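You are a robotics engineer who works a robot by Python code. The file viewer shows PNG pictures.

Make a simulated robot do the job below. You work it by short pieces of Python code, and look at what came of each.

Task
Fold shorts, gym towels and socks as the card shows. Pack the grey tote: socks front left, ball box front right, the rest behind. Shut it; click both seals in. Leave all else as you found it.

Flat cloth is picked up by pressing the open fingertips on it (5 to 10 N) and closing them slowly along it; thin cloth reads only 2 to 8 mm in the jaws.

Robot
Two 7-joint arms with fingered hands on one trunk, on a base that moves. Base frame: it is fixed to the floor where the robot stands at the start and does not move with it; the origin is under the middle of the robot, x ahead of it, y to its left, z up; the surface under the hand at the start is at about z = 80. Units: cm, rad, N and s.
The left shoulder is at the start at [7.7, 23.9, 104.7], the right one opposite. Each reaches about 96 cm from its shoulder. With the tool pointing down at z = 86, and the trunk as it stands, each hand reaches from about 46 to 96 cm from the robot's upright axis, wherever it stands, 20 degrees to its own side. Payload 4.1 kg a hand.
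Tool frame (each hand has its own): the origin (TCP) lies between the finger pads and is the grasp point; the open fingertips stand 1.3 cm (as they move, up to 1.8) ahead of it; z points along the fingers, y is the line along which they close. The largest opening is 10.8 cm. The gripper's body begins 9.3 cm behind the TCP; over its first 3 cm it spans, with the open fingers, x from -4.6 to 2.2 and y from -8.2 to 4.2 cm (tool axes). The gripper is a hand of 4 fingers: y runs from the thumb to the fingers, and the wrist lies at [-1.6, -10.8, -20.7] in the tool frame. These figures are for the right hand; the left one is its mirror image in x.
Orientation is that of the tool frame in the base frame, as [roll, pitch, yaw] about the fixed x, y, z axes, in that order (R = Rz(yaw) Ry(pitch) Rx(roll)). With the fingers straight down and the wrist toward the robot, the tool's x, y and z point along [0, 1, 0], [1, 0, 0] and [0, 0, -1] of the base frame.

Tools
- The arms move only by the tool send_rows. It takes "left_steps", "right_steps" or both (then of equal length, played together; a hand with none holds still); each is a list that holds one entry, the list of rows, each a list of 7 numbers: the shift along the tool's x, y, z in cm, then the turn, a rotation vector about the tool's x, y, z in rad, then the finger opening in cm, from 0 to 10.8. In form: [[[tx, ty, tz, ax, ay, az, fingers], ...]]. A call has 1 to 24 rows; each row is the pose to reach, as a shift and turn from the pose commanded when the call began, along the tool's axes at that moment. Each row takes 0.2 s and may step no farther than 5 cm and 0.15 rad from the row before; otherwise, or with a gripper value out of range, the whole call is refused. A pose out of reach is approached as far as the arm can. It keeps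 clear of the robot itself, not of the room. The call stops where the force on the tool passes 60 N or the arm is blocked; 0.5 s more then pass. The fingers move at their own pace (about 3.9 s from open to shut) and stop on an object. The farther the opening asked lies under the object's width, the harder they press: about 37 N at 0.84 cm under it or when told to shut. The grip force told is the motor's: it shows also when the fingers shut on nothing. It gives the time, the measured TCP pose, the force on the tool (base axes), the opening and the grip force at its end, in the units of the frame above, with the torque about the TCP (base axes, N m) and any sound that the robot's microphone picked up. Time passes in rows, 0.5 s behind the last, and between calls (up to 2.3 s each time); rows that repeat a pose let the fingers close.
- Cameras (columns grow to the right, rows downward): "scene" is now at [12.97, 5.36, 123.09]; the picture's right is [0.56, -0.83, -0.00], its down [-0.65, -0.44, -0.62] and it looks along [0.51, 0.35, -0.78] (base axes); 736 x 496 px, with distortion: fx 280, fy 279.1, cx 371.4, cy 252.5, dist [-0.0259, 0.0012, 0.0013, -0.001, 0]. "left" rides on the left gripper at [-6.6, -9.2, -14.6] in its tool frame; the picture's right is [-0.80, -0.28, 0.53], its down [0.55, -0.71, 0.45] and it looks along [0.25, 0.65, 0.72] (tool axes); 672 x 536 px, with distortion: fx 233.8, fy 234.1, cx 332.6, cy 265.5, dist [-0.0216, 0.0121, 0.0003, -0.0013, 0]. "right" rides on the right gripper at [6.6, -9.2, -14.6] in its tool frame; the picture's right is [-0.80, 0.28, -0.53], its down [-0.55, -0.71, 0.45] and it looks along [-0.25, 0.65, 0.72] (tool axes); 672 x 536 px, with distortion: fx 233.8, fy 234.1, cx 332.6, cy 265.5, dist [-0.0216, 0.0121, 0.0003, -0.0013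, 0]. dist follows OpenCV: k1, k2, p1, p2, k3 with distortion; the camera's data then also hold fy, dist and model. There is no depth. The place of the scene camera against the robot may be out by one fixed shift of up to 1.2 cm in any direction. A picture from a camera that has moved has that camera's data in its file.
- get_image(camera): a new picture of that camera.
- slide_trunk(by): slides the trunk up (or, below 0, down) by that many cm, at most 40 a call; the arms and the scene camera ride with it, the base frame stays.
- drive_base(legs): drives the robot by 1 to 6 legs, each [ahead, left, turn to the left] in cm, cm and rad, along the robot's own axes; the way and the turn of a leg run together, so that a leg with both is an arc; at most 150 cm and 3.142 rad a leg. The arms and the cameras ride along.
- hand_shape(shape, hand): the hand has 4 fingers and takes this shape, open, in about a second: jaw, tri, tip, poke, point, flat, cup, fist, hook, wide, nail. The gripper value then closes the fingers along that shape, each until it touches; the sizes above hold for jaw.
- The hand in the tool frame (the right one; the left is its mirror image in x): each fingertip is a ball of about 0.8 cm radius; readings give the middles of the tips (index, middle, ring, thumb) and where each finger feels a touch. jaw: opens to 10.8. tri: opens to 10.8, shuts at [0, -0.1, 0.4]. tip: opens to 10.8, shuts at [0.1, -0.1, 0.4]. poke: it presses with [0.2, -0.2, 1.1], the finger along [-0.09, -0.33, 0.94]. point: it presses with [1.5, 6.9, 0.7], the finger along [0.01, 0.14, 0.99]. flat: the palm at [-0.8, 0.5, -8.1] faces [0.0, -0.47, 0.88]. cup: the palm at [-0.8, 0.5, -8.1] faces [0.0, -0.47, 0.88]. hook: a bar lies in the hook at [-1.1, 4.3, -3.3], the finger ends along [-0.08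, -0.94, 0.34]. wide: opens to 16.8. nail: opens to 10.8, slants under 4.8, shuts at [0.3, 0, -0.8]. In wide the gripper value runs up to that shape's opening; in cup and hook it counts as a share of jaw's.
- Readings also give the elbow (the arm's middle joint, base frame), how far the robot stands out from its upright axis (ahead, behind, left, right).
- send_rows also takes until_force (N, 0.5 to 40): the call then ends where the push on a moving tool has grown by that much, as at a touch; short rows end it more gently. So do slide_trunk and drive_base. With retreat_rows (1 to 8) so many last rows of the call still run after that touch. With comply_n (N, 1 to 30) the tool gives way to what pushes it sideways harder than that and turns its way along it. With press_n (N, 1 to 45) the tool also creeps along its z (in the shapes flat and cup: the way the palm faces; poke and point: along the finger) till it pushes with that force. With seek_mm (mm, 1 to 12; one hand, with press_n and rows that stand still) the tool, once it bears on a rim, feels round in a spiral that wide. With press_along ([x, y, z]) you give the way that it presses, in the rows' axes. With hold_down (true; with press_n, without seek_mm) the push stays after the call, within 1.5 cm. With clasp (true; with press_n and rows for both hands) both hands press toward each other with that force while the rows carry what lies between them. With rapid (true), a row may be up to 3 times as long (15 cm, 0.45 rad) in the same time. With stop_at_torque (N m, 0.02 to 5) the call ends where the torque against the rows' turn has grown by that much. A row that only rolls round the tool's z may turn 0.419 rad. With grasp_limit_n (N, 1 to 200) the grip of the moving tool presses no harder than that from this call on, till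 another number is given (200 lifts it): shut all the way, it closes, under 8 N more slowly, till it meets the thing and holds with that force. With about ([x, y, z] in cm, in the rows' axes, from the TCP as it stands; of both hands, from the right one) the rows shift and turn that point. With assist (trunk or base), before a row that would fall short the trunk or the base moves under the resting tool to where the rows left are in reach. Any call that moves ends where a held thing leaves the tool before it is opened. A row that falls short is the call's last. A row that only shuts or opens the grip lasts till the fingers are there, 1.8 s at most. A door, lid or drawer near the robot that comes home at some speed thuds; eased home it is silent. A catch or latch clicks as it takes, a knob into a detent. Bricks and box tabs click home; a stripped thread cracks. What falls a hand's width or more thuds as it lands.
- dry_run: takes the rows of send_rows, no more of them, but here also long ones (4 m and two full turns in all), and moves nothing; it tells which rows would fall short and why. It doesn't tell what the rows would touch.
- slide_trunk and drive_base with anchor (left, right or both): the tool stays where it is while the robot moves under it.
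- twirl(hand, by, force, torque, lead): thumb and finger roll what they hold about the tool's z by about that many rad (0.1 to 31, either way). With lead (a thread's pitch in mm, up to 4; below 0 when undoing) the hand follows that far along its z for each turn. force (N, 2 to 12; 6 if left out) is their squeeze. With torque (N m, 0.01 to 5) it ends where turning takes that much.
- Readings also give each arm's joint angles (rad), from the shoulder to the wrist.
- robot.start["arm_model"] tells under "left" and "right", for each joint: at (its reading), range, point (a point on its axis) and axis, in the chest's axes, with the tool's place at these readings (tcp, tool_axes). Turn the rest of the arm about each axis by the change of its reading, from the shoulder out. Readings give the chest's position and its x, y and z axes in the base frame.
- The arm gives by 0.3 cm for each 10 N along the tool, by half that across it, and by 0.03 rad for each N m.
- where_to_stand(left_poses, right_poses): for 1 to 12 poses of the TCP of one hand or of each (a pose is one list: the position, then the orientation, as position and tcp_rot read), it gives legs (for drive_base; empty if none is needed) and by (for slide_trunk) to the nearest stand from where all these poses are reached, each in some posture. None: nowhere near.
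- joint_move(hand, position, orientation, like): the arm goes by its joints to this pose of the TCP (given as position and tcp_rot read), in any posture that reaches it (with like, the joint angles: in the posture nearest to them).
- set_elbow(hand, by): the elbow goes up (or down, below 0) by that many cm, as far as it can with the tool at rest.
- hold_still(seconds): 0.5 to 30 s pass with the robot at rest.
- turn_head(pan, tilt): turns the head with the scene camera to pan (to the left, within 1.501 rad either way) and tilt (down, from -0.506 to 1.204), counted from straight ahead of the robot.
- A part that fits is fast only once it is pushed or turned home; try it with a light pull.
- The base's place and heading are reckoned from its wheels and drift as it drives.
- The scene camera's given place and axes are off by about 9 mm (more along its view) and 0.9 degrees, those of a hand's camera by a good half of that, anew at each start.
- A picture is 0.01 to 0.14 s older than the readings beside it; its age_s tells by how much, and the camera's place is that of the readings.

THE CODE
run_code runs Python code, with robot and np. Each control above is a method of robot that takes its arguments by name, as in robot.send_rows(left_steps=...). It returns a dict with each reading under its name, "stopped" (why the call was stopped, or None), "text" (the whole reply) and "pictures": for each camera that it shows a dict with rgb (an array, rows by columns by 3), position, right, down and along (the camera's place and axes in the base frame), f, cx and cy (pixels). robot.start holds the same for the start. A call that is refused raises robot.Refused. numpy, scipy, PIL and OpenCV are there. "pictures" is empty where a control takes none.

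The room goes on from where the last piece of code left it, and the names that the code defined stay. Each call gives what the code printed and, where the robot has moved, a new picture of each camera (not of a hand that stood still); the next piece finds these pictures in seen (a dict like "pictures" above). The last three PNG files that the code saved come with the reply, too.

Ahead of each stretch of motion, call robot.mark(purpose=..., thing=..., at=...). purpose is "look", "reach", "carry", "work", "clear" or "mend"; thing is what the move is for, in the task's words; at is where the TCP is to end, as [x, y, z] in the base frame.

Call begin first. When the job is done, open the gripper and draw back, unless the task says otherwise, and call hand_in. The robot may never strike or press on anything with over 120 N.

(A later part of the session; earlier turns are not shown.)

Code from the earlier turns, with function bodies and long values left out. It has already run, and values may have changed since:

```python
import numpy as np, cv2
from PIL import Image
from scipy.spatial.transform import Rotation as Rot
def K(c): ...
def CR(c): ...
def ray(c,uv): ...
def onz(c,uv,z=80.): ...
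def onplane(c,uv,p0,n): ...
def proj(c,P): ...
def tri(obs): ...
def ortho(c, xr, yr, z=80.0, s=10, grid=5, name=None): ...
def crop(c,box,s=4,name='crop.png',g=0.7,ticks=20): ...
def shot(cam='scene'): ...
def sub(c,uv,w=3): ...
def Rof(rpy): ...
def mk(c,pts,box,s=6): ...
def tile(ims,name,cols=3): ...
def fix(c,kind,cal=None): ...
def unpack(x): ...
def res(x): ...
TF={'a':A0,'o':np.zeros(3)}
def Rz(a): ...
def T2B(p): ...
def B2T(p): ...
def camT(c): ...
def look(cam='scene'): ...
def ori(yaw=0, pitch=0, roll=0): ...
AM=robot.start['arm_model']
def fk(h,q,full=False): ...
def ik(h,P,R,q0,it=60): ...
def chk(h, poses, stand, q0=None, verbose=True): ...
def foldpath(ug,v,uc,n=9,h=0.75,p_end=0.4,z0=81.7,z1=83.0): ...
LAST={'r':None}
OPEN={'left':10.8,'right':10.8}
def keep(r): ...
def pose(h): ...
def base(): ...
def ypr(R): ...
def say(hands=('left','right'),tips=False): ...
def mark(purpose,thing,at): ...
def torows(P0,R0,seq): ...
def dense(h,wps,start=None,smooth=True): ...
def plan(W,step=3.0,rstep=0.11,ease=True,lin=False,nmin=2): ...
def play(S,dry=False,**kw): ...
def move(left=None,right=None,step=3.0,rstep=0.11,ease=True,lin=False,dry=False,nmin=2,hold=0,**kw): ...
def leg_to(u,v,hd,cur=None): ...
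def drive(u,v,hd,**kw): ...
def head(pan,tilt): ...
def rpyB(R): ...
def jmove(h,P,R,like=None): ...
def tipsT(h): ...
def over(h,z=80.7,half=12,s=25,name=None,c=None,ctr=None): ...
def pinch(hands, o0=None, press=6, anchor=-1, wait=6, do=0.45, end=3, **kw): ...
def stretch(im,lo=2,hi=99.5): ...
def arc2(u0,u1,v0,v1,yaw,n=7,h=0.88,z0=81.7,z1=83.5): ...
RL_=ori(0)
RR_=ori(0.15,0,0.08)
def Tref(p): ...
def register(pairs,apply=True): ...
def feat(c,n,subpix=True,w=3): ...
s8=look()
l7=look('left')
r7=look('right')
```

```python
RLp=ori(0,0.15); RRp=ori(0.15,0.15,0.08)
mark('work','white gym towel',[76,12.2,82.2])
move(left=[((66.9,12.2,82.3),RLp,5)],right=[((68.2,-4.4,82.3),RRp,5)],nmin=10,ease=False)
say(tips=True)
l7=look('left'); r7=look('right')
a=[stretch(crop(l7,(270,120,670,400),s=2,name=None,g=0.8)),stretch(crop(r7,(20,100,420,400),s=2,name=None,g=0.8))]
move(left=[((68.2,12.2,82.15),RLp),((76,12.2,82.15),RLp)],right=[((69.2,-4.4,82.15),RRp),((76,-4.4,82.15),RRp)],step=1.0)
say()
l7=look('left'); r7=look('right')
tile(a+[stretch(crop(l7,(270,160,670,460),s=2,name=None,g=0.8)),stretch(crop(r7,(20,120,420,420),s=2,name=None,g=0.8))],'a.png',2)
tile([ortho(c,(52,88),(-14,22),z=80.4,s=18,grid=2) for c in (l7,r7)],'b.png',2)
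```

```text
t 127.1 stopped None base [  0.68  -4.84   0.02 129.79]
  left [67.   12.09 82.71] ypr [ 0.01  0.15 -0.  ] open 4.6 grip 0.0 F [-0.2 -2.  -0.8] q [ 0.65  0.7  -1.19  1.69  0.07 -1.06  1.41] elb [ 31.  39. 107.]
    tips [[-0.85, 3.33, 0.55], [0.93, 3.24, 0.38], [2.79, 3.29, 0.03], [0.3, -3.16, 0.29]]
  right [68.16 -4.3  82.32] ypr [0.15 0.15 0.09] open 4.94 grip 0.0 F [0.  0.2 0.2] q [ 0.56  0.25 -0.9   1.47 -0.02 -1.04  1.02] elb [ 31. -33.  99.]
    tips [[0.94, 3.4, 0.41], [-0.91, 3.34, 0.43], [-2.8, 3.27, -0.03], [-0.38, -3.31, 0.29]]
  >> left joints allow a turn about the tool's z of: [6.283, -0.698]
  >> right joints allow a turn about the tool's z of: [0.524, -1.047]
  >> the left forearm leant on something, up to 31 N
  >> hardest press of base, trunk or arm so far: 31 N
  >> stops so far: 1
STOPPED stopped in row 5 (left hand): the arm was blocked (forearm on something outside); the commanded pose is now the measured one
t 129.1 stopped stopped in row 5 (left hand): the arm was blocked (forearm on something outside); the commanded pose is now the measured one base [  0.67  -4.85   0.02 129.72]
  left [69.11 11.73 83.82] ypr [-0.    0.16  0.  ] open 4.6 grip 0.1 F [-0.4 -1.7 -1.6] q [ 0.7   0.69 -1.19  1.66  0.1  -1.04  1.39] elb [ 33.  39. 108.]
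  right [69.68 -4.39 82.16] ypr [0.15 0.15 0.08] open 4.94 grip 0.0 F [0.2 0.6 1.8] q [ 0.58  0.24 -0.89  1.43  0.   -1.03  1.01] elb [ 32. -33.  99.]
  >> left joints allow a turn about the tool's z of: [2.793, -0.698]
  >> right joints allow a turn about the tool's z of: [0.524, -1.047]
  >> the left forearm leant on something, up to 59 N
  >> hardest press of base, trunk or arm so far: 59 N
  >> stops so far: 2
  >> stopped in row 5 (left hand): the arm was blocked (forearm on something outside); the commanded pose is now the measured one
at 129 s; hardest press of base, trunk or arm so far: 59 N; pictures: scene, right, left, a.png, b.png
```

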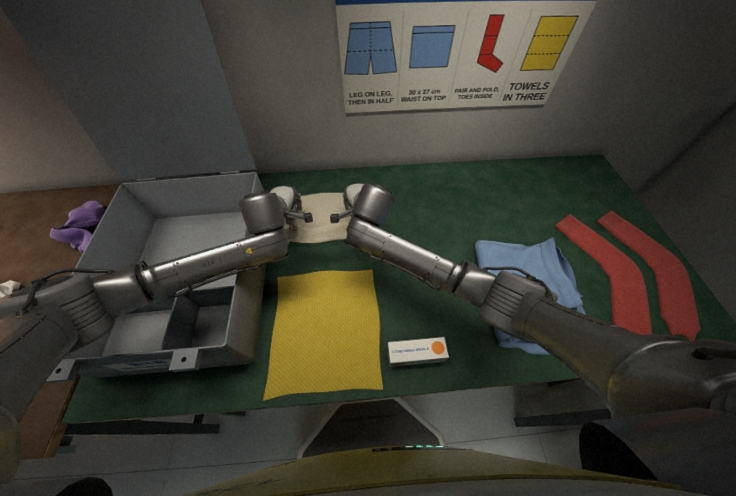

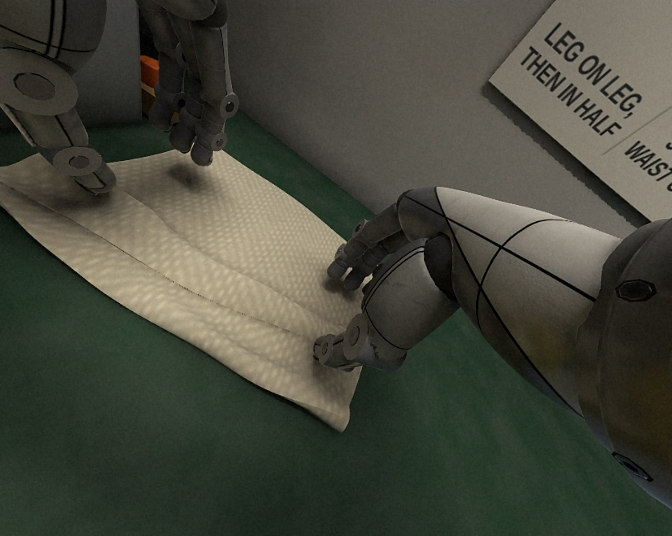

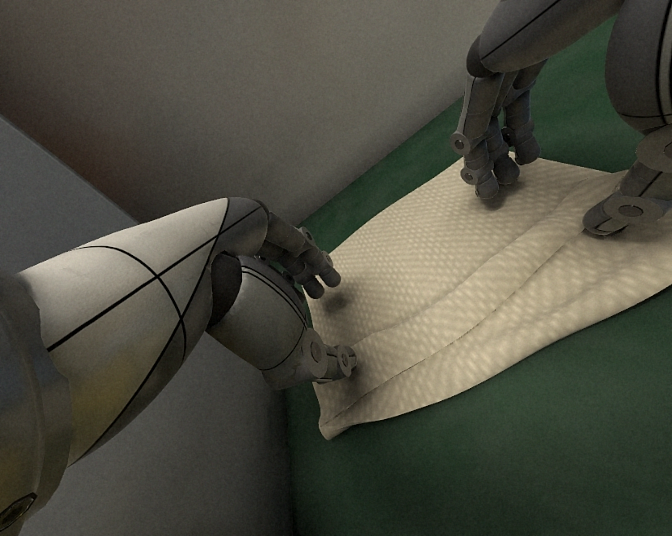

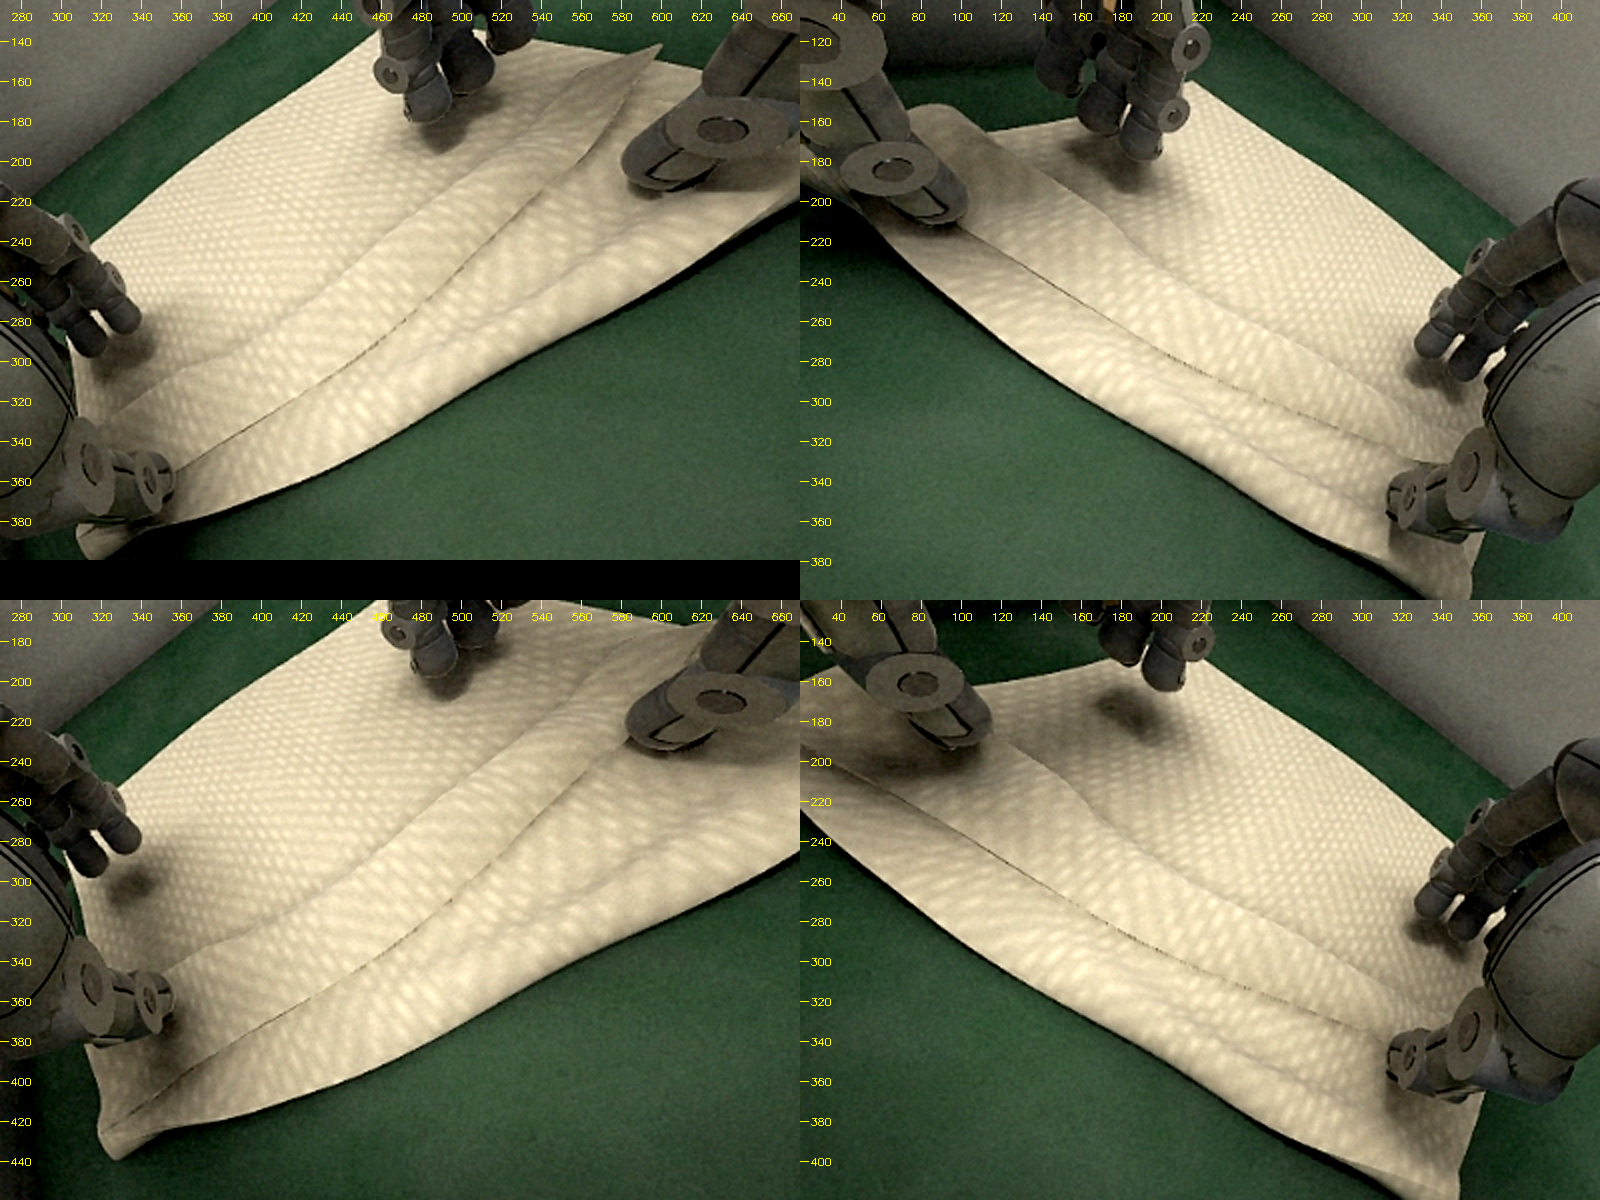

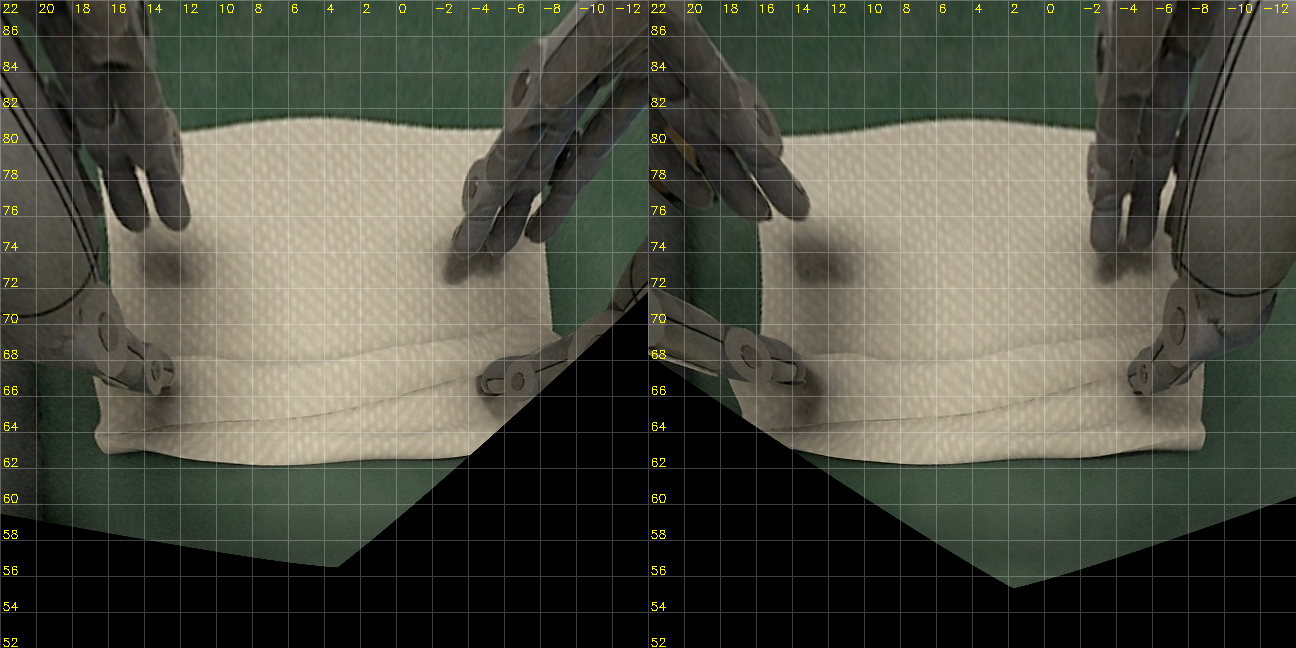

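```python
s9=look()
def chestT():
    r=LAST['r']; return B2T(r['chest position']),Rz(TF['a']).T@np.array(r['chest axes']).T
def armpts(h,q=None):
    c,Rc=chestT(); q=LAST['r'][h+'_joint angles'] if q is None else q
    P,R,pts,ax=fk(h,q,True); return Rc@P+c,Rc@R,pts@Rc.T+c,ax@Rc.T
def closest(p1,a1,p2,a2):
    t=np.linalg.lstsq(np.c_[a1,-a2],p2-p1,rcond=None)[0]; return p1+t[0]*a1,p2+t[1]*a2
im=crop(s9,(0,140,736,420),s=2,name=None,g=0.6)
for h in ('left','right'):
    P,R,pts,ax=armpts(h); print(h,P,pose(h)[0]); print(pts); 
    for i in (2,3,4,5): print(i,closest(pts[i],ax[i],pts[i+1],ax[i+1]))
    for i,p in enumerate(pts):
        if i<2: continue
        u=proj(s9,[p-ax[i]*6,p,p+ax[i]*6]); u=((u-[0,140]+.5)*2).astype(int)
        cv2.line(im,tuple(u[0]),tuple(u[2]),(255,0,0),1); cv2.circle(im,tuple(u[1]),3,(0,255,0),-1); cv2.putText(im,str(i),tuple(u[1]),0,0.5,(255,255,0),1)
Image.fromarray(im).save('a.png')
crop(s9,(30,330,270,400),s=6,name='b.png',g=0.6)
crop(s9,(100,150,300,230),s=6,name='c.png',g=0.6)
```

```text
left [68.93 11.62 84.15] [69.11 11.73 83.82]
[[  7.49  11.66 129.77]
 [  8.8   18.88 130.26]
 [ 15.54  25.54 123.78]
 [ 32.93  38.54 107.75]
 [ 39.87  31.17 103.4 ]
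 [ 54.83  13.2  102.76]
 [ 58.81  13.21  98.98]]
2 (array([ 31.29,  41.08, 108.64]), array([ 32.93,  38.54, 107.75]))
3 (array([ 32.93,  38.54, 107.75]), array([ 34.92,  40.15, 105.89]))
4 (array([50.41, 12.06, 98.1 ]), array([50.42, 12.06, 98.1 ]))
5 (array([ 54.83,  13.2 , 102.76]), array([ 54.83,  13.21, 102.76]))
right [69.49 -4.52 82.4 ] [69.68 -4.39 82.16]
[[  7.89 -21.47 129.73]
 [  9.16 -28.71 130.06]
 [ 15.48 -30.78 120.7 ]
 [ 31.77 -32.92  99.29]
 [ 39.23 -25.16  96.9 ]
 [ 56.33  -9.77 101.04]
 [ 60.18  -8.84  97.2 ]]
2 (array([ 30.22, -35.62,  98.84]), array([ 31.76, -32.92,  99.28]))
3 (array([ 31.77, -32.92,  99.29]), array([ 33.26, -33.87,  96.68]))
4 (array([51.93, -6.65, 97.38]), array([51.93, -6.65, 97.38]))
5 (array([ 56.33,  -9.77, 101.04]), array([ 56.33,  -9.77, 101.04]))
at 129 s; hardest press of base, trunk or arm so far: 59 N; pictures: a.png, b.png, c.png
```

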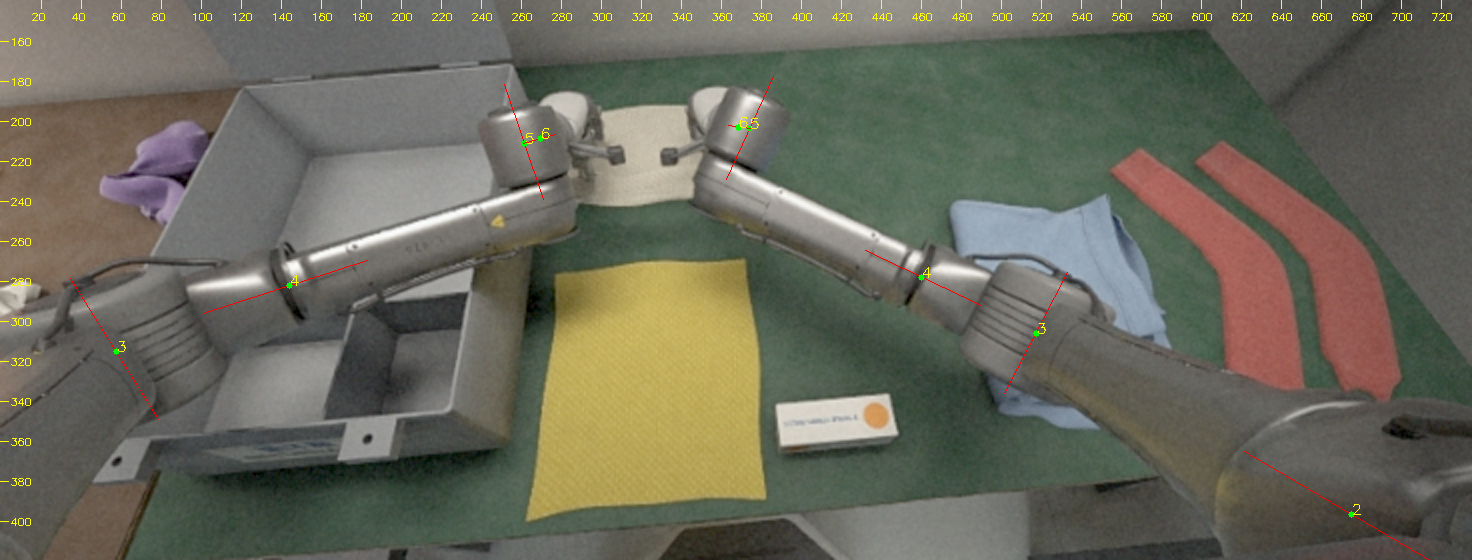

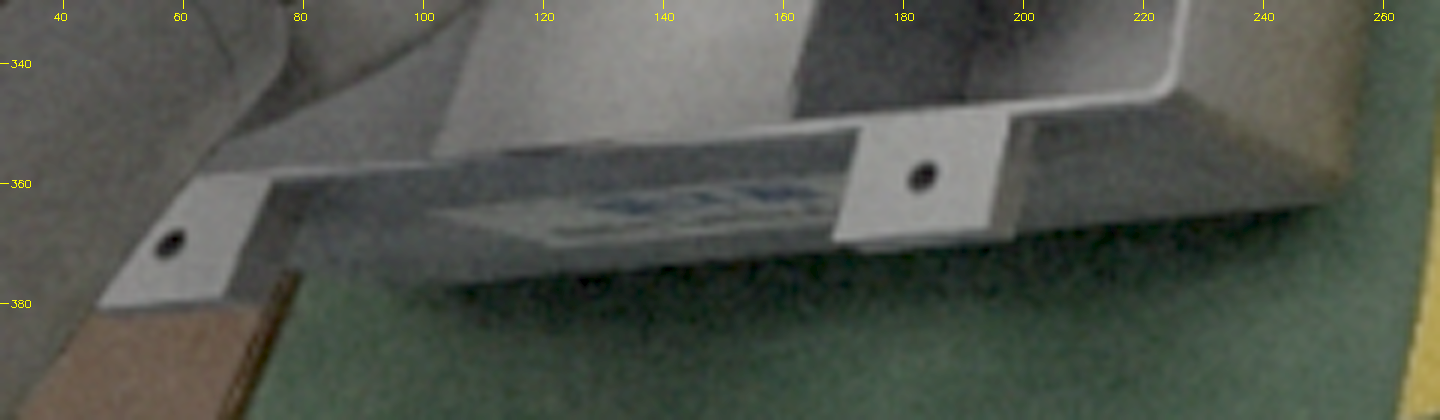

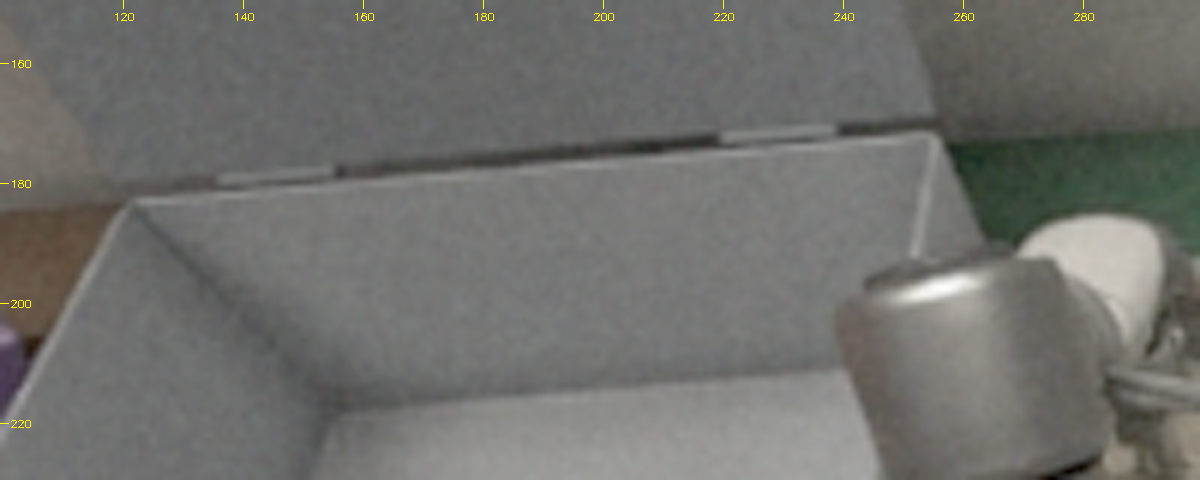

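```python
print(onz(s9,[(183,358.7),(57.8,370),(255.5,171.3),(120.8,182.8),(224.5,345.5)],94.9))
open('helpers4.py','w').write('''
TOTE={'o':np.array([28.8,19.8]),'a':0.0,'lid':True}   # front right outer corner
def tote(p):
    p=np.array(p,float); q=p.copy(); q[...,:2]=p[...,:2]@Rz(TOTE['a'])[:2,:2].T+TOTE['o']; return q
def totepts():
    P=[]
    def seg(a,b): P.extend(np.linspace(a,b,int(np.linalg.norm(np.array(a)-b))+2))
    for z in (14.9,11,7):
        c=[(0,0,80+z),(45.5,0,80+z),(45.5,35.3,80+z),(0,35.3,80+z)]
        for i in range(4): seg(c[i],c[(i+1)%4])
    seg((-3.3,4.6,94.9),(-3.3,9.2,94.9)); seg((-3.3,26.7,94.9),(-3.3,31.3,94.9)); seg((17.4,-1.2,92),(29,-1.2,92))
    seg((14.8,0,89.1),(14.8,35.3,89.1)); seg((0,15.7,89.1),(14.8,15.7,89.1))
    if TOTE['lid']:
        for t in np.arange(0,49,2.): seg((46+t*0.12,0,95.5+t),(46+t*0.12,35.3,95.5+t))
    else:
        for t in np.arange(0,46,2.): seg((t,0,95.6),(t,35.3,95.6))
    return tote(np.array(P))
def segd(P,a,b):
    d=b-a; t=np.clip((P-a)@d/(d@d+1e-9),0,1); return np.linalg.norm(P-a-t[:,None]*d,axis=1).min()
def capsules(h,q,c,Rc):
    P,R,pts,ax=fk(h,q,True); P=Rc@P+c; R=Rc@R; pts=pts@Rc.T+c; ax=ax@Rc.T
    e2=closest(pts[3],ax[3],pts[4],ax[4])[1]; fe=closest(pts[4],ax[4],pts[5],ax[5])[0]; w=pts[5]; d=(w-fe)/np.linalg.norm(w-fe)
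    sx=1 if h=='right' else -1; T=lambda x,y,z: P+R@np.array([sx*x,y,z])
    return {'upper':(pts[2],pts[3],6.5),'elbow':(pts[3],e2,6.5),'fore':(e2,fe,4.6),'wrist':(fe,w+1.5*d,4.4),'neck':(w,T(-1.4,-4.5,-12.5),3.8),
            'cam':(T(6.6,-9.2,-14.6),T(0,-8,-16),2.0),'palm':(T(-1.3,-4,-11),T(-1.3,0.8,-7.5),3.7)}
def clear(h,q,c=None,Rc=None,TP=None):
    if c is None: c,Rc=chestT()
    TP=totepts() if TP is None else TP; out={}
    for k,(a,b,rr) in capsules(h,q,c,Rc).items():
        out[k]=min(segd(TP,a,b)-rr,min(a[2],b[2])-rr-80,92.5-max(a[0],b[0])-rr)
    return out
def ike(h,P,R,q0,ez=None,it=40):
    # IK in chest axes that keeps the arm's swivel (or aims at an elbow height ez)
    m=AM[h]; lo,hi=np.array(m['range']).T; q=np.array(q0,float)
    for k in range(it):
        p,r,pts,ax=fk(h,q,True)
        e=np.r_[(P-p)/30,Rot.from_matrix(R@r.T).as_rotvec()]; J=np.r_[np.cross(ax,p-pts).T/30,ax.T]
        if ez is not None:
            je=np.cross(ax,pts[3]-pts)[:,2]/30; je[3:]=0; J=np.r_[J,0.3*je[None]]; e=np.r_[e,0.3*(ez-pts[3][2])/30]
        n=np.linalg.norm(e)
        if n<3e-4: break
        if n>0.3: e=e*0.3/n
        q=np.clip(q+J.T@np.linalg.solve(J@J.T+1e-3*np.eye(len(e)),e),lo+0.01,hi-0.01)
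    p,r,pts,ax=fk(h,q,True)
    return q,np.linalg.norm(P-p)+30*Rot.from_matrix(R@r.T).magnitude(),pts
def test(h,poses,stand=None,q0=None,ez=None,verbose=True):
    if stand is None: c,Rc=chestT()
    else: c,Rc=np.array([stand[0],stand[1],stand[3]]),Rz(stand[2])
    q=LAST['r'][h+'_joint angles'] if q0 is None else q0; TP=totepts(); lo,hi=np.array(AM[h]['range']).T; worst=(99,)
    for i,w in enumerate(poses):
        P,R=np.array(w[0],float),w[1]
        q,err,pts=ike(h,Rc.T@(P-c),Rc.T@R,q,None if (ez is None or i>0) else ez-c[2])
        cl=clear(h,q,c,Rc,TP); k=min(cl,key=cl.get); m=np.minimum(q-lo,hi-q)
        if verbose: print(h,P,'err %.1f'%err,'margin %.2f j%d'%(m.min(),m.argmin()),'elbow',(Rc@pts[3]+c).round(0),'clear %s %.1f'%(k,cl[k]),'fore %.1f'%cl['fore'])
        worst=min(worst,(cl[k],k))
    return q
''')
exec(open('helpers4.py').read())
TOTE['o']=np.array([30.2,19.8])
print(clear('left',LAST['r']['left_joint angles']))
for ez in (108,115,122,128):
    for pit in (0,-0.15):
        print(ez,pit); test('left',[((64,12.2,81.6),ori(0,pit)),((72,12.2,81.6),ori(0,pit)),((79,12.2,81.6),ori(0,pit))],ez=ez)
```

```text
[[28.73 26.35 94.9 ]
 [28.36 48.38 94.9 ]
 [76.51 20.35 94.9 ]
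 [75.81 55.98 94.9 ]
 [30.49 19.41 94.9 ]]
{'upper': np.float64(6.633595845067838), 'elbow': np.float64(5.4670137280841615), 'fore': np.float64(0.5544786447804659), 'wrist': np.float64(3.9849245042909356), 'neck': np.float64(3.069704855824898), 'cam': np.float64(7.013820728281527), 'palm': np.float64(3.233307071175898)}
108 0
left [64.  12.2 81.6] err 0.0 margin 0.77 j3 elbow [ 32.  40. 108.] clear fore 0.7 fore 0.7
left [72.  12.2 81.6] err 0.0 margin 1.02 j5 elbow [ 36.  36. 109.] clear fore 1.6 fore 1.6
left [79.  12.2 81.6] err 0.0 margin 0.91 j1 elbow [ 40.  31. 111.] clear neck 2.4 fore 2.8
108 -0.15
left [64.  12.2 81.6] err 0.0 margin 0.81 j5 elbow [ 33.  38. 108.] clear palm 2.1 fore 2.7
left [72.  12.2 81.6] err 0.0 margin 0.93 j5 elbow [ 37.  34. 110.] clear neck 2.4 fore 3.7
left [79.  12.2 81.6] err 0.0 margin 0.85 j1 elbow [ 41.  28. 112.] clear neck 2.4 fore 5.3
115 0
left [64.  12.2 81.6] err 0.0 margin 0.76 j3 elbow [ 37.  41. 115.] clear fore 1.1 fore 1.1
left [72.  12.2 81.6] err 0.0 margin 1.01 j2 elbow [ 40.  37. 116.] clear fore 1.8 fore 1.8
left [79.  12.2 81.6] err 0.0 margin 0.98 j1 elbow [ 42.  31. 116.] clear neck 2.4 fore 2.8
115 -0.15
left [64.  12.2 81.6] err 0.0 margin 0.80 j3 elbow [ 37.  40. 115.] clear palm 2.1 fore 3.4
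left [72.  12.2 81.6] err 0.0 margin 1.07 j1 elbow [ 41.  35. 116.] clear neck 2.4 fore 4.3
left [79.  12.2 81.6] err 0.0 margin 0.91 j1 elbow [ 43.  29. 116.] clear neck 2.4 fore 5.7
122 0
left [64.  12.2 81.6] err 0.0 margin 0.64 j2 elbow [ 41.  39. 122.] clear fore 0.6 fore 0.6
left [72.  12.2 81.6] err 0.0 margin 0.64 j2 elbow [ 43.  35. 122.] clear fore 1.0 fore 1.0
left [79.  12.2 81.6] err 0.0 margin 0.60 j2 elbow [ 45.  30. 122.] clear fore 1.8 fore 1.8
122 -0.15
left [64.  12.2 81.6] err 0.0 margin 0.74 j2 elbow [ 41.  38. 122.] clear palm 2.1 fore 3.0
left [72.  12.2 81.6] err 0.0 margin 0.72 j2 elbow [ 44.  34. 122.] clear neck 2.4 fore 3.8
left [79.  12.2 81.6] err 0.0 margin 0.69 j2 elbow [ 45.  28. 121.] clear neck 2.4 fore 5.3
128 0
left [64.  12.2 81.6] err 0.0 margin 0.30 j2 elbow [ 44.  34. 128.] clear fore 0.2 fore 0.2
left [72.  12.2 81.6] err 0.0 margin 0.29 j2 elbow [ 46.  31. 127.] clear fore 0.1 fore 0.1
left [79.  12.2 81.6] err 0.0 margin 0.21 j2 elbow [ 47.  26. 126.] clear fore 0.3 fore 0.3
128 -0.15
left [64.  12.2 81.6] err 0.0 margin 0.39 j2 elbow [ 44.  35. 128.] clear palm 2.1 fore 2.2
left [72.  12.2 81.6] err 0.0 margin 0.34 j2 elbow [ 46.  30. 128.] clear neck 2.4 fore 2.6
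left [79.  12.2 81.6] err 0.0 margin 0.20 j2 elbow [ 47.  23. 126.] clear neck 2.4 fore 4.0
at 129 s; hardest press of base, trunk or arm so far: 59 N; pictures: none, as the robot has not moved
```

```python
TOTE['o']=np.array([30.55,19.45]); TOTE['a']=0.018
OPEN['left']=4.6; OPEN['right']=5.0
RLm=ori(0.1,-0.05)
test('left',[((66.8,12.2,81.7),RLm),((72,12.2,81.7),RLm),((76.5,12.2,81.7),RLm)])
mark('mend','white gym towel',[76.5,12.2,81.7])
move(left=[((67,12.1,83.6),RLm),((66.8,12.2,81.7),RLm)],step=1.2,rstep=0.06)
say(('left',))
if not LAST['r']['stopped']:
    move(left=[((76.3,12.2,81.7),RLm)],right=[((76.5,-4.3,82.2),RRp)],step=1.0)
say()
l7=look('left'); r7=look('right')
tile([ortho(c,(52,88),(-14,22),z=80.4,s=18,grid=2) for c in (l7,r7)],'b.png',2)
```

```text
left [66.8 12.2 81.7] err 0.0 margin 0.84 j5 elbow [ 34.  38. 108.] clear fore 1.9 fore 1.9
left [72.  12.2 81.7] err 0.0 margin 0.93 j5 elbow [ 37.  35. 109.] clear fore 2.5 fore 2.5
left [76.5 12.2 81.7] err 0.0 margin 0.93 j1 elbow [ 39.  32. 110.] clear palm 3.1 fore 3.3
t 131.2 stopped None base [  0.68  -4.84   0.02 129.74]
  left [66.85 12.22 81.7 ] ypr [ 0.1  -0.05  0.  ] open 4.52 grip 0.1 F [-0.9 -1.7  0.8] q [ 0.73  0.67 -1.17  1.65  0.34 -1.18  1.35] elb [ 34.  38. 108.]
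  >> left joints allow a turn about the tool's z of: [1.047, -0.524]
  >> hardest press of base, trunk or arm so far: 59 N
  >> stops so far: 2
t 134.8 stopped None base [  0.68  -4.85   0.02 129.72]
  left [76.27 12.22 81.67] ypr [ 0.1  -0.05  0.  ] open 4.52 grip 0.1 F [-1.4 -0.3 -0.2] q [ 0.87  0.54 -1.17  1.27  0.48 -1.02  1.2 ] elb [ 39.  32. 110.]
  right [76.41 -4.38 82.15] ypr [0.15 0.15 0.08] open 4.94 grip 0.0 F [0.5 1.  0.7] q [ 0.72  0.19 -0.86  1.16  0.09 -0.89  0.95] elb [ 36. -30. 102.]
  >> left joints allow a turn about the tool's z of: [0.698, -0.524]
  >> right joints allow a turn about the tool's z of: [0.873, -0.873]
  >> hardest press of base, trunk or arm so far: 59 N
  >> stops so far: 2
at 135 s; hardest press of base, trunk or arm so far: 59 N; pictures: scene, right, left, b.png
```

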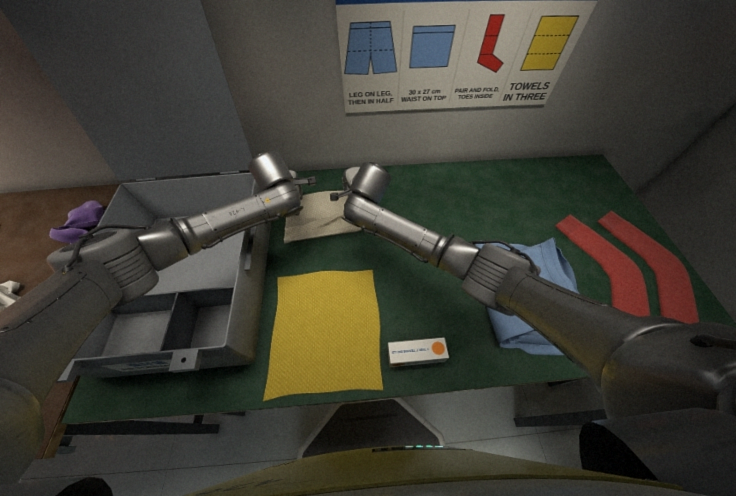

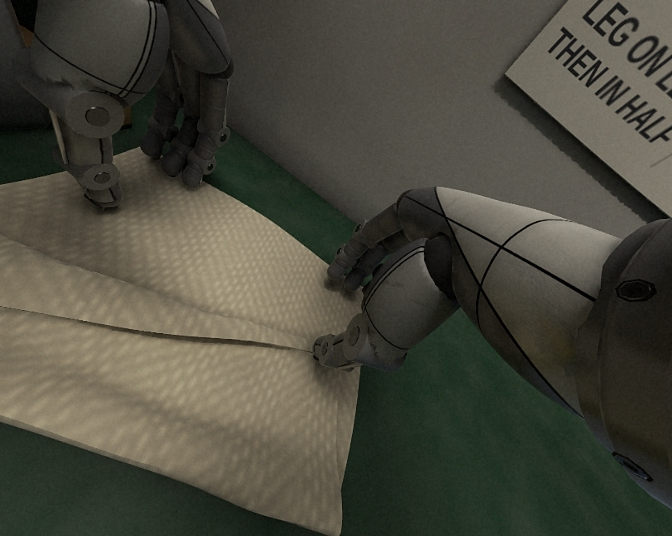

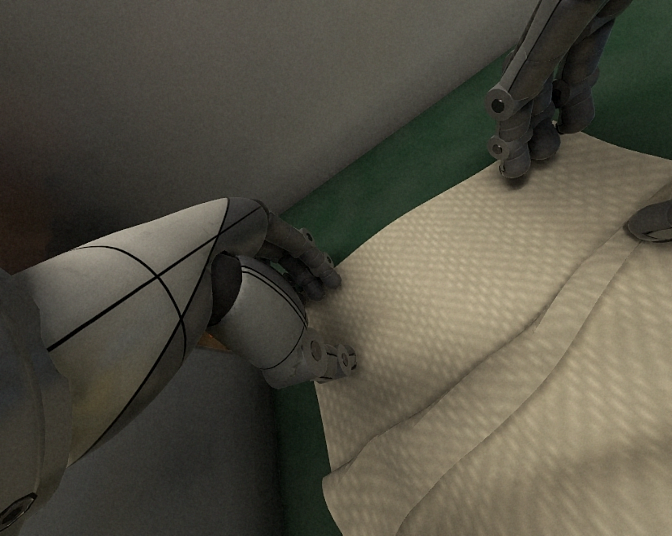

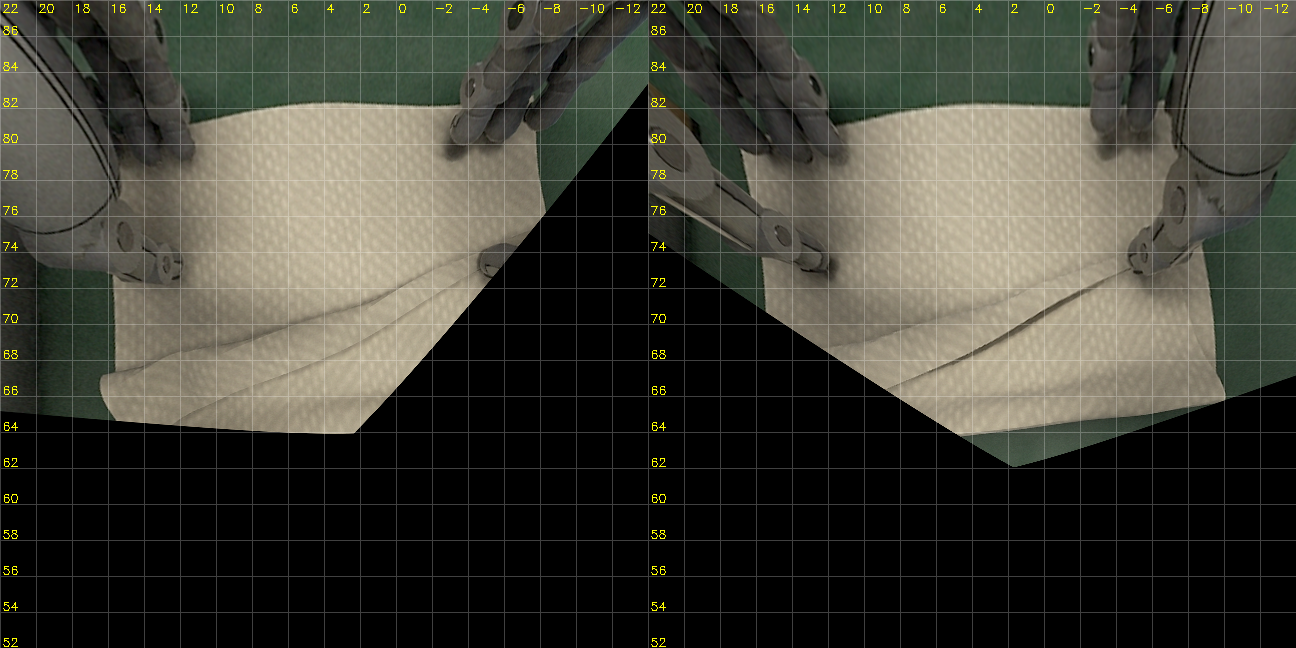

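```python
RLm=ori(0.1,-0.08)
test('left',[((70,12,84.5),RLm),((63.5,11,83),RLm),((63.5,11,81.7),RLm),((72,11,81.7),RLm)])
mark('mend','white gym towel',[63.5,11,83.5])
move(left=[((74.5,12,83.6),RLm,3),((66,11.3,84.3),RLm,0),((63.5,11,83.5),RLm,0)],step=1.4,hold=2)
say(('left',),tips=True)
l7=look('left'); r7=look('right'); s9=look()
tile([ortho(c,(54,86),(-14,22),z=80.4,s=20,grid=2) for c in (l7,r7,s9)],'b.png',2)
```

```text
left [70.  12.  84.5] err 0.0 margin 0.82 j5 elbow [ 37.  36. 110.] clear palm 3.1 fore 4.9
left [63.5 11.  83. ] err 0.0 margin 0.74 j5 elbow [ 33.  38. 108.] clear fore 3.1 fore 3.1
left [63.5 11.  81.7] err 0.0 margin 0.76 j5 elbow [ 33.  38. 107.] clear fore 2.0 fore 2.0
left [72.  11.  81.7] err 0.0 margin 0.90 j5 elbow [ 37.  34. 109.] clear fore 3.1 fore 3.1
t 137.9 stopped None base [  0.68  -4.85   0.02 129.75]
  left [63.51 10.98 83.54] ypr [ 0.1  -0.08 -0.  ] open 0.0 grip 2.6 F [-1.2  0.2 -0.4] q [ 0.72  0.69 -1.18  1.79  0.36 -1.28  1.39] elb [ 33.  39. 108.]
    tips [[-0.91, 0.41, 0.37], [0.86, 0.17, 0.25], [2.65, 0.35, -0.09], [-0.1, -0.73, 0.18]]
  >> left_mean force: [-1.18, -0.13, -0.25]
  >> right_mean force: [0.46, 1.13, 0.53]
  >> left joints allow a turn about the tool's z of: [1.047, -1.047]
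  >> hardest press of base, trunk or arm so far: 59 N
  >> stops so far: 2
at 138 s; hardest press of base, trunk or arm so far: 59 N; pictures: scene, left, b.png
```

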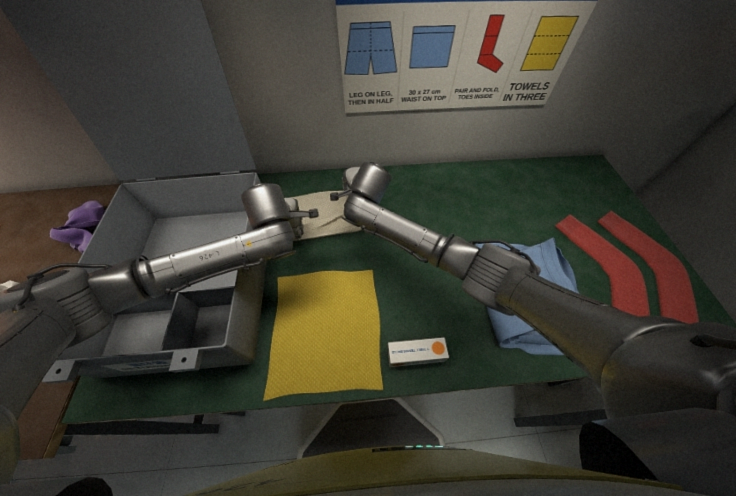

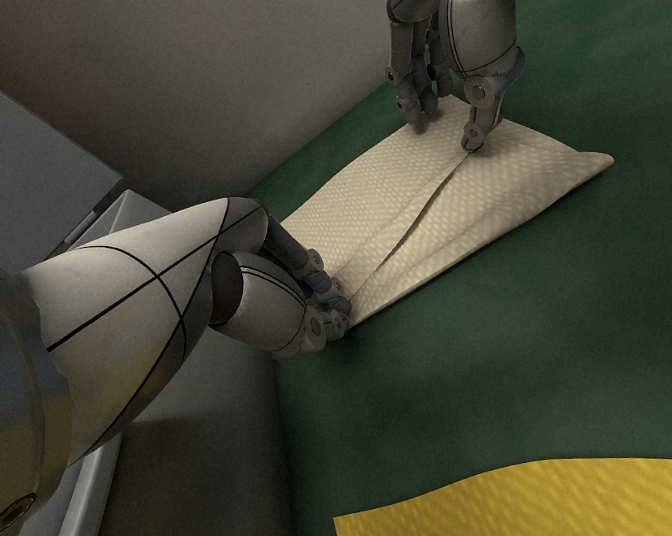

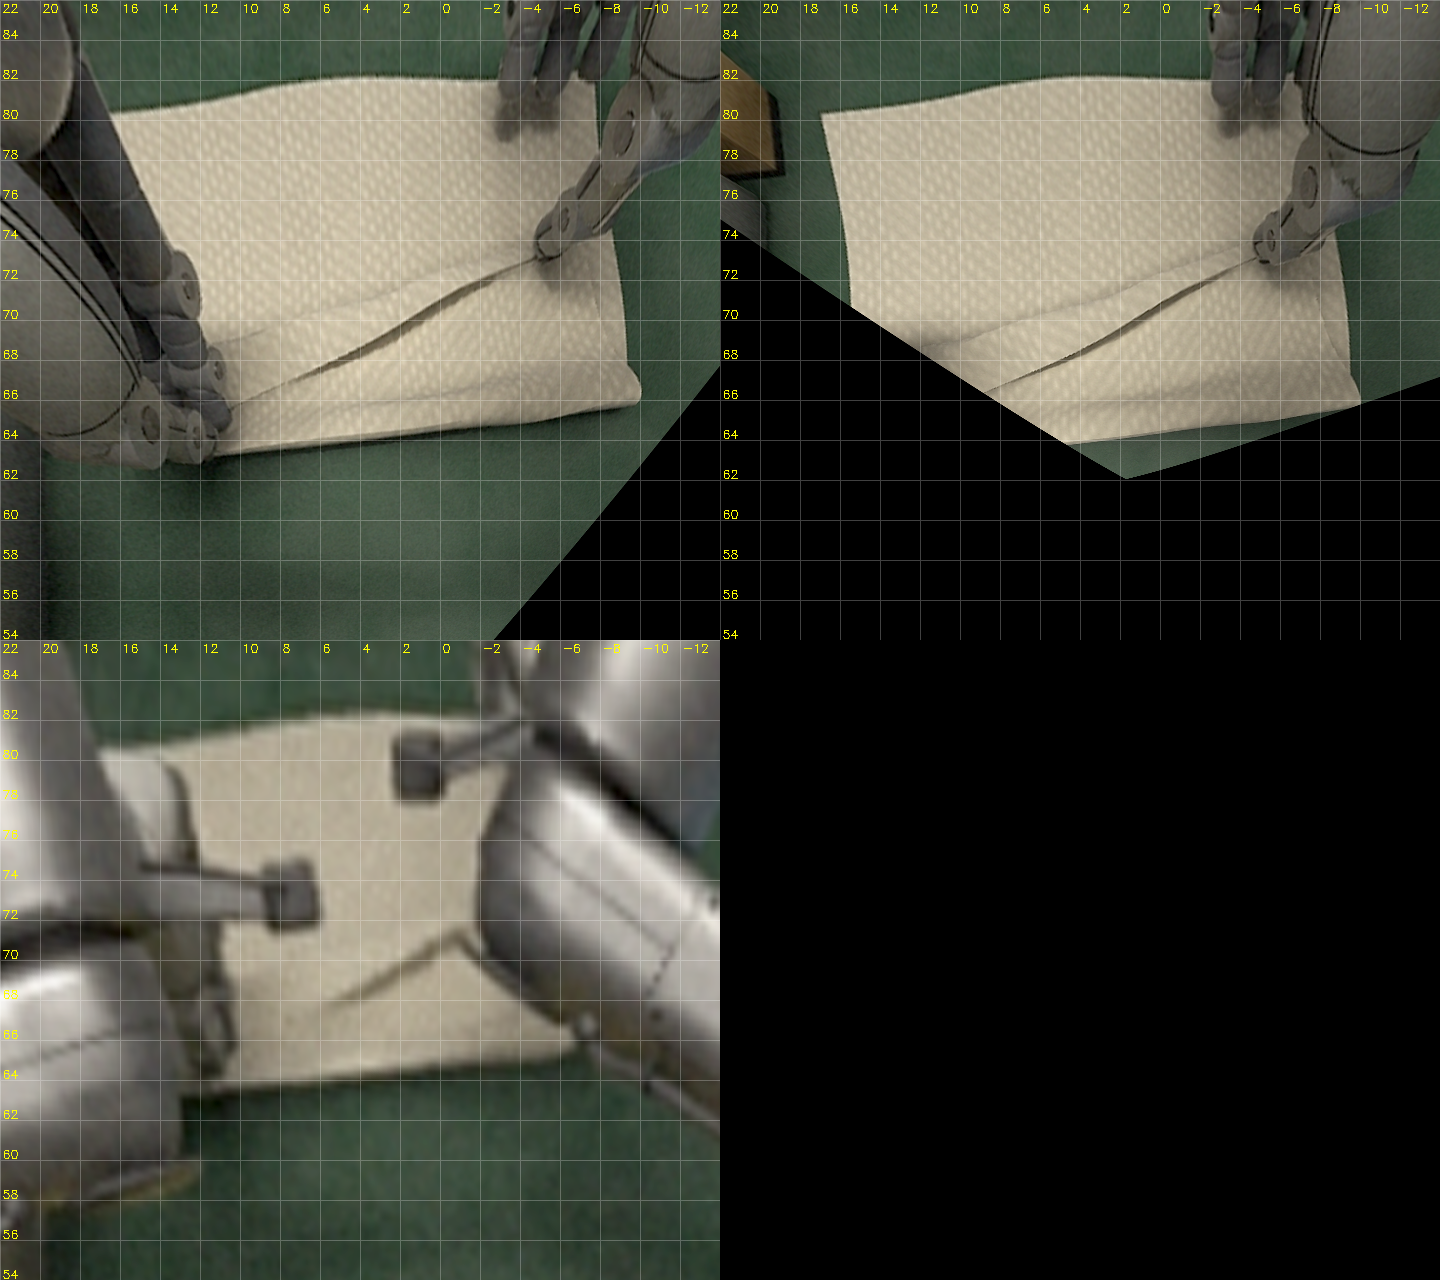

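```python
mark('mend','white gym towel',[72,11.5,81.55])
RLm=ori(0.1,-0.06,-0.05)
move(left=[((64.6,11.5,82.3),RLm,0),((65.0,11.5,81.55),RLm,0),((69.5,11.5,81.55),RLm,0)],step=0.8,lin=True)
say(('left',),tips=True)
l7=look('left'); r7=look('right')
tile([ortho(c,(54,86),(-14,22),z=80.4,s=20,grid=2) for c in (l7,r7)],'b.png',2)
```

```text
t 140.6 stopped None base [  0.68  -4.85   0.02 129.7 ]
  left [69.52 11.55 81.52] ypr [ 0.1  -0.06 -0.05] open 0.0 grip 37.0 F [-1.9  0.1 -0.1] q [ 0.77  0.64 -1.17  1.55  0.41 -1.1   1.33] elb [ 35.  36. 108.]
    tips [[-1.09, 0.55, 0.43], [1.0, -1.0, -0.21], [2.71, 0.0, 0.08], [-0.26, 0.13, 0.06]]
  >> left joints allow a turn about the tool's z of: [0.873, -0.873]
  >> hardest press of base, trunk or arm so far: 59 N
  >> stops so far: 2
at 141 s; hardest press of base, trunk or arm so far: 59 N; pictures: scene, left, b.png
```

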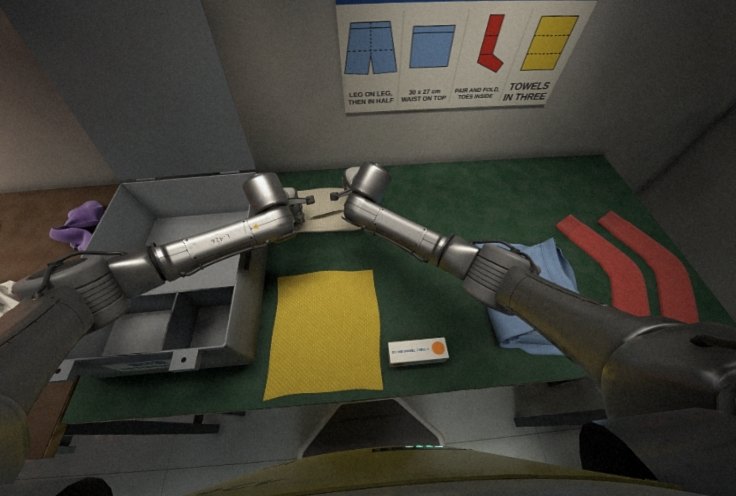

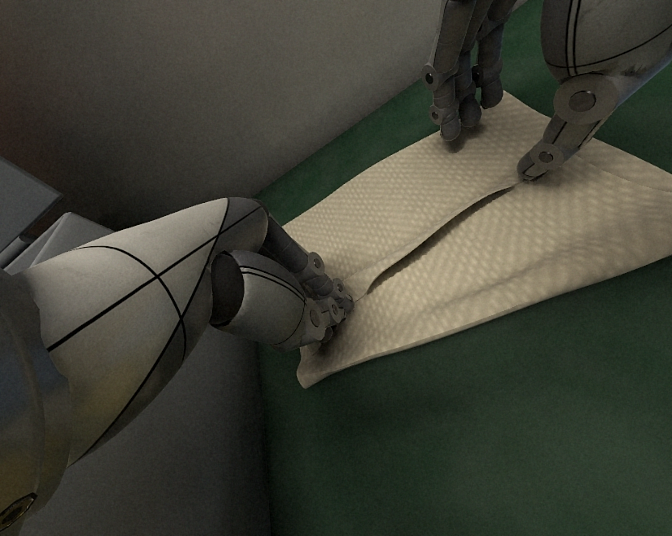

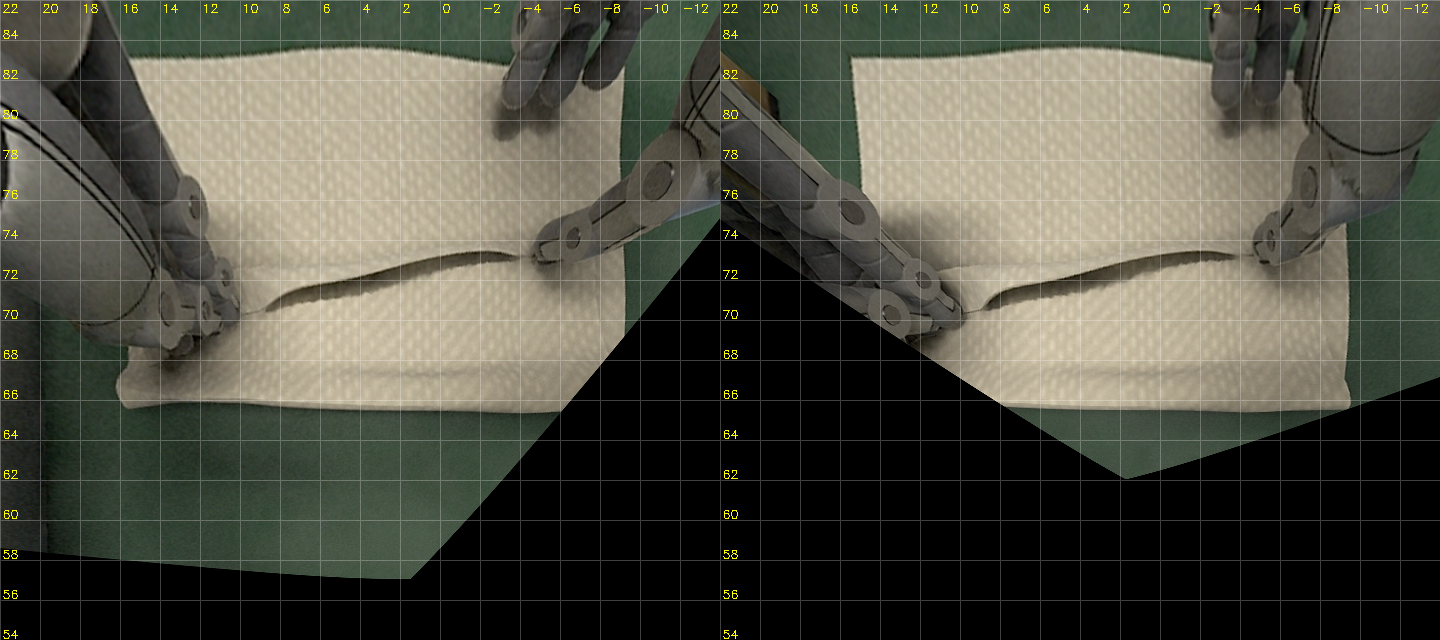

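```python
mark('mend','white gym towel',[76,10.5,81.85])
move(left=[((69.7,10.6,81.85),RLm,0),((76,10.3,81.85),RLm,0)],right=[((76.5,-4.38,82.2),RRp),((78.3,-4.38,82.3),RRp)],step=0.9,lin=True)
say()
l7=look('left'); r7=look('right')
tile([ortho(c,(56,88),(-14,22),z=80.4,s=20,grid=2) for c in (l7,r7)],'b.png',2)
```

```text
t 143.5 stopped None base [  0.68  -4.85   0.02 129.71]
  left [75.95 10.26 81.88] ypr [ 0.1  -0.06 -0.06] open 0.0 grip 3.1 F [-1.8 -0.8  0.5] q [ 0.87  0.53 -1.17  1.29  0.5  -0.99  1.24] elb [ 39.  32. 110.]
  right [78.24 -4.38 82.27] ypr [0.15 0.15 0.09] open 4.94 grip 0.1 F [-1.   0.4  0.8] q [ 0.76  0.17 -0.85  1.08  0.13 -0.84  0.94] elb [ 37. -29. 103.]
  >> left joints allow a turn about the tool's z of: [0.698, -0.524]
  >> right joints allow a turn about the tool's z of: [0.698, -0.698]
  >> hardest press of base, trunk or arm so far: 59 N
  >> stops so far: 2
at 144 s; hardest press of base, trunk or arm so far: 59 N; pictures: scene, right, left, b.png
```

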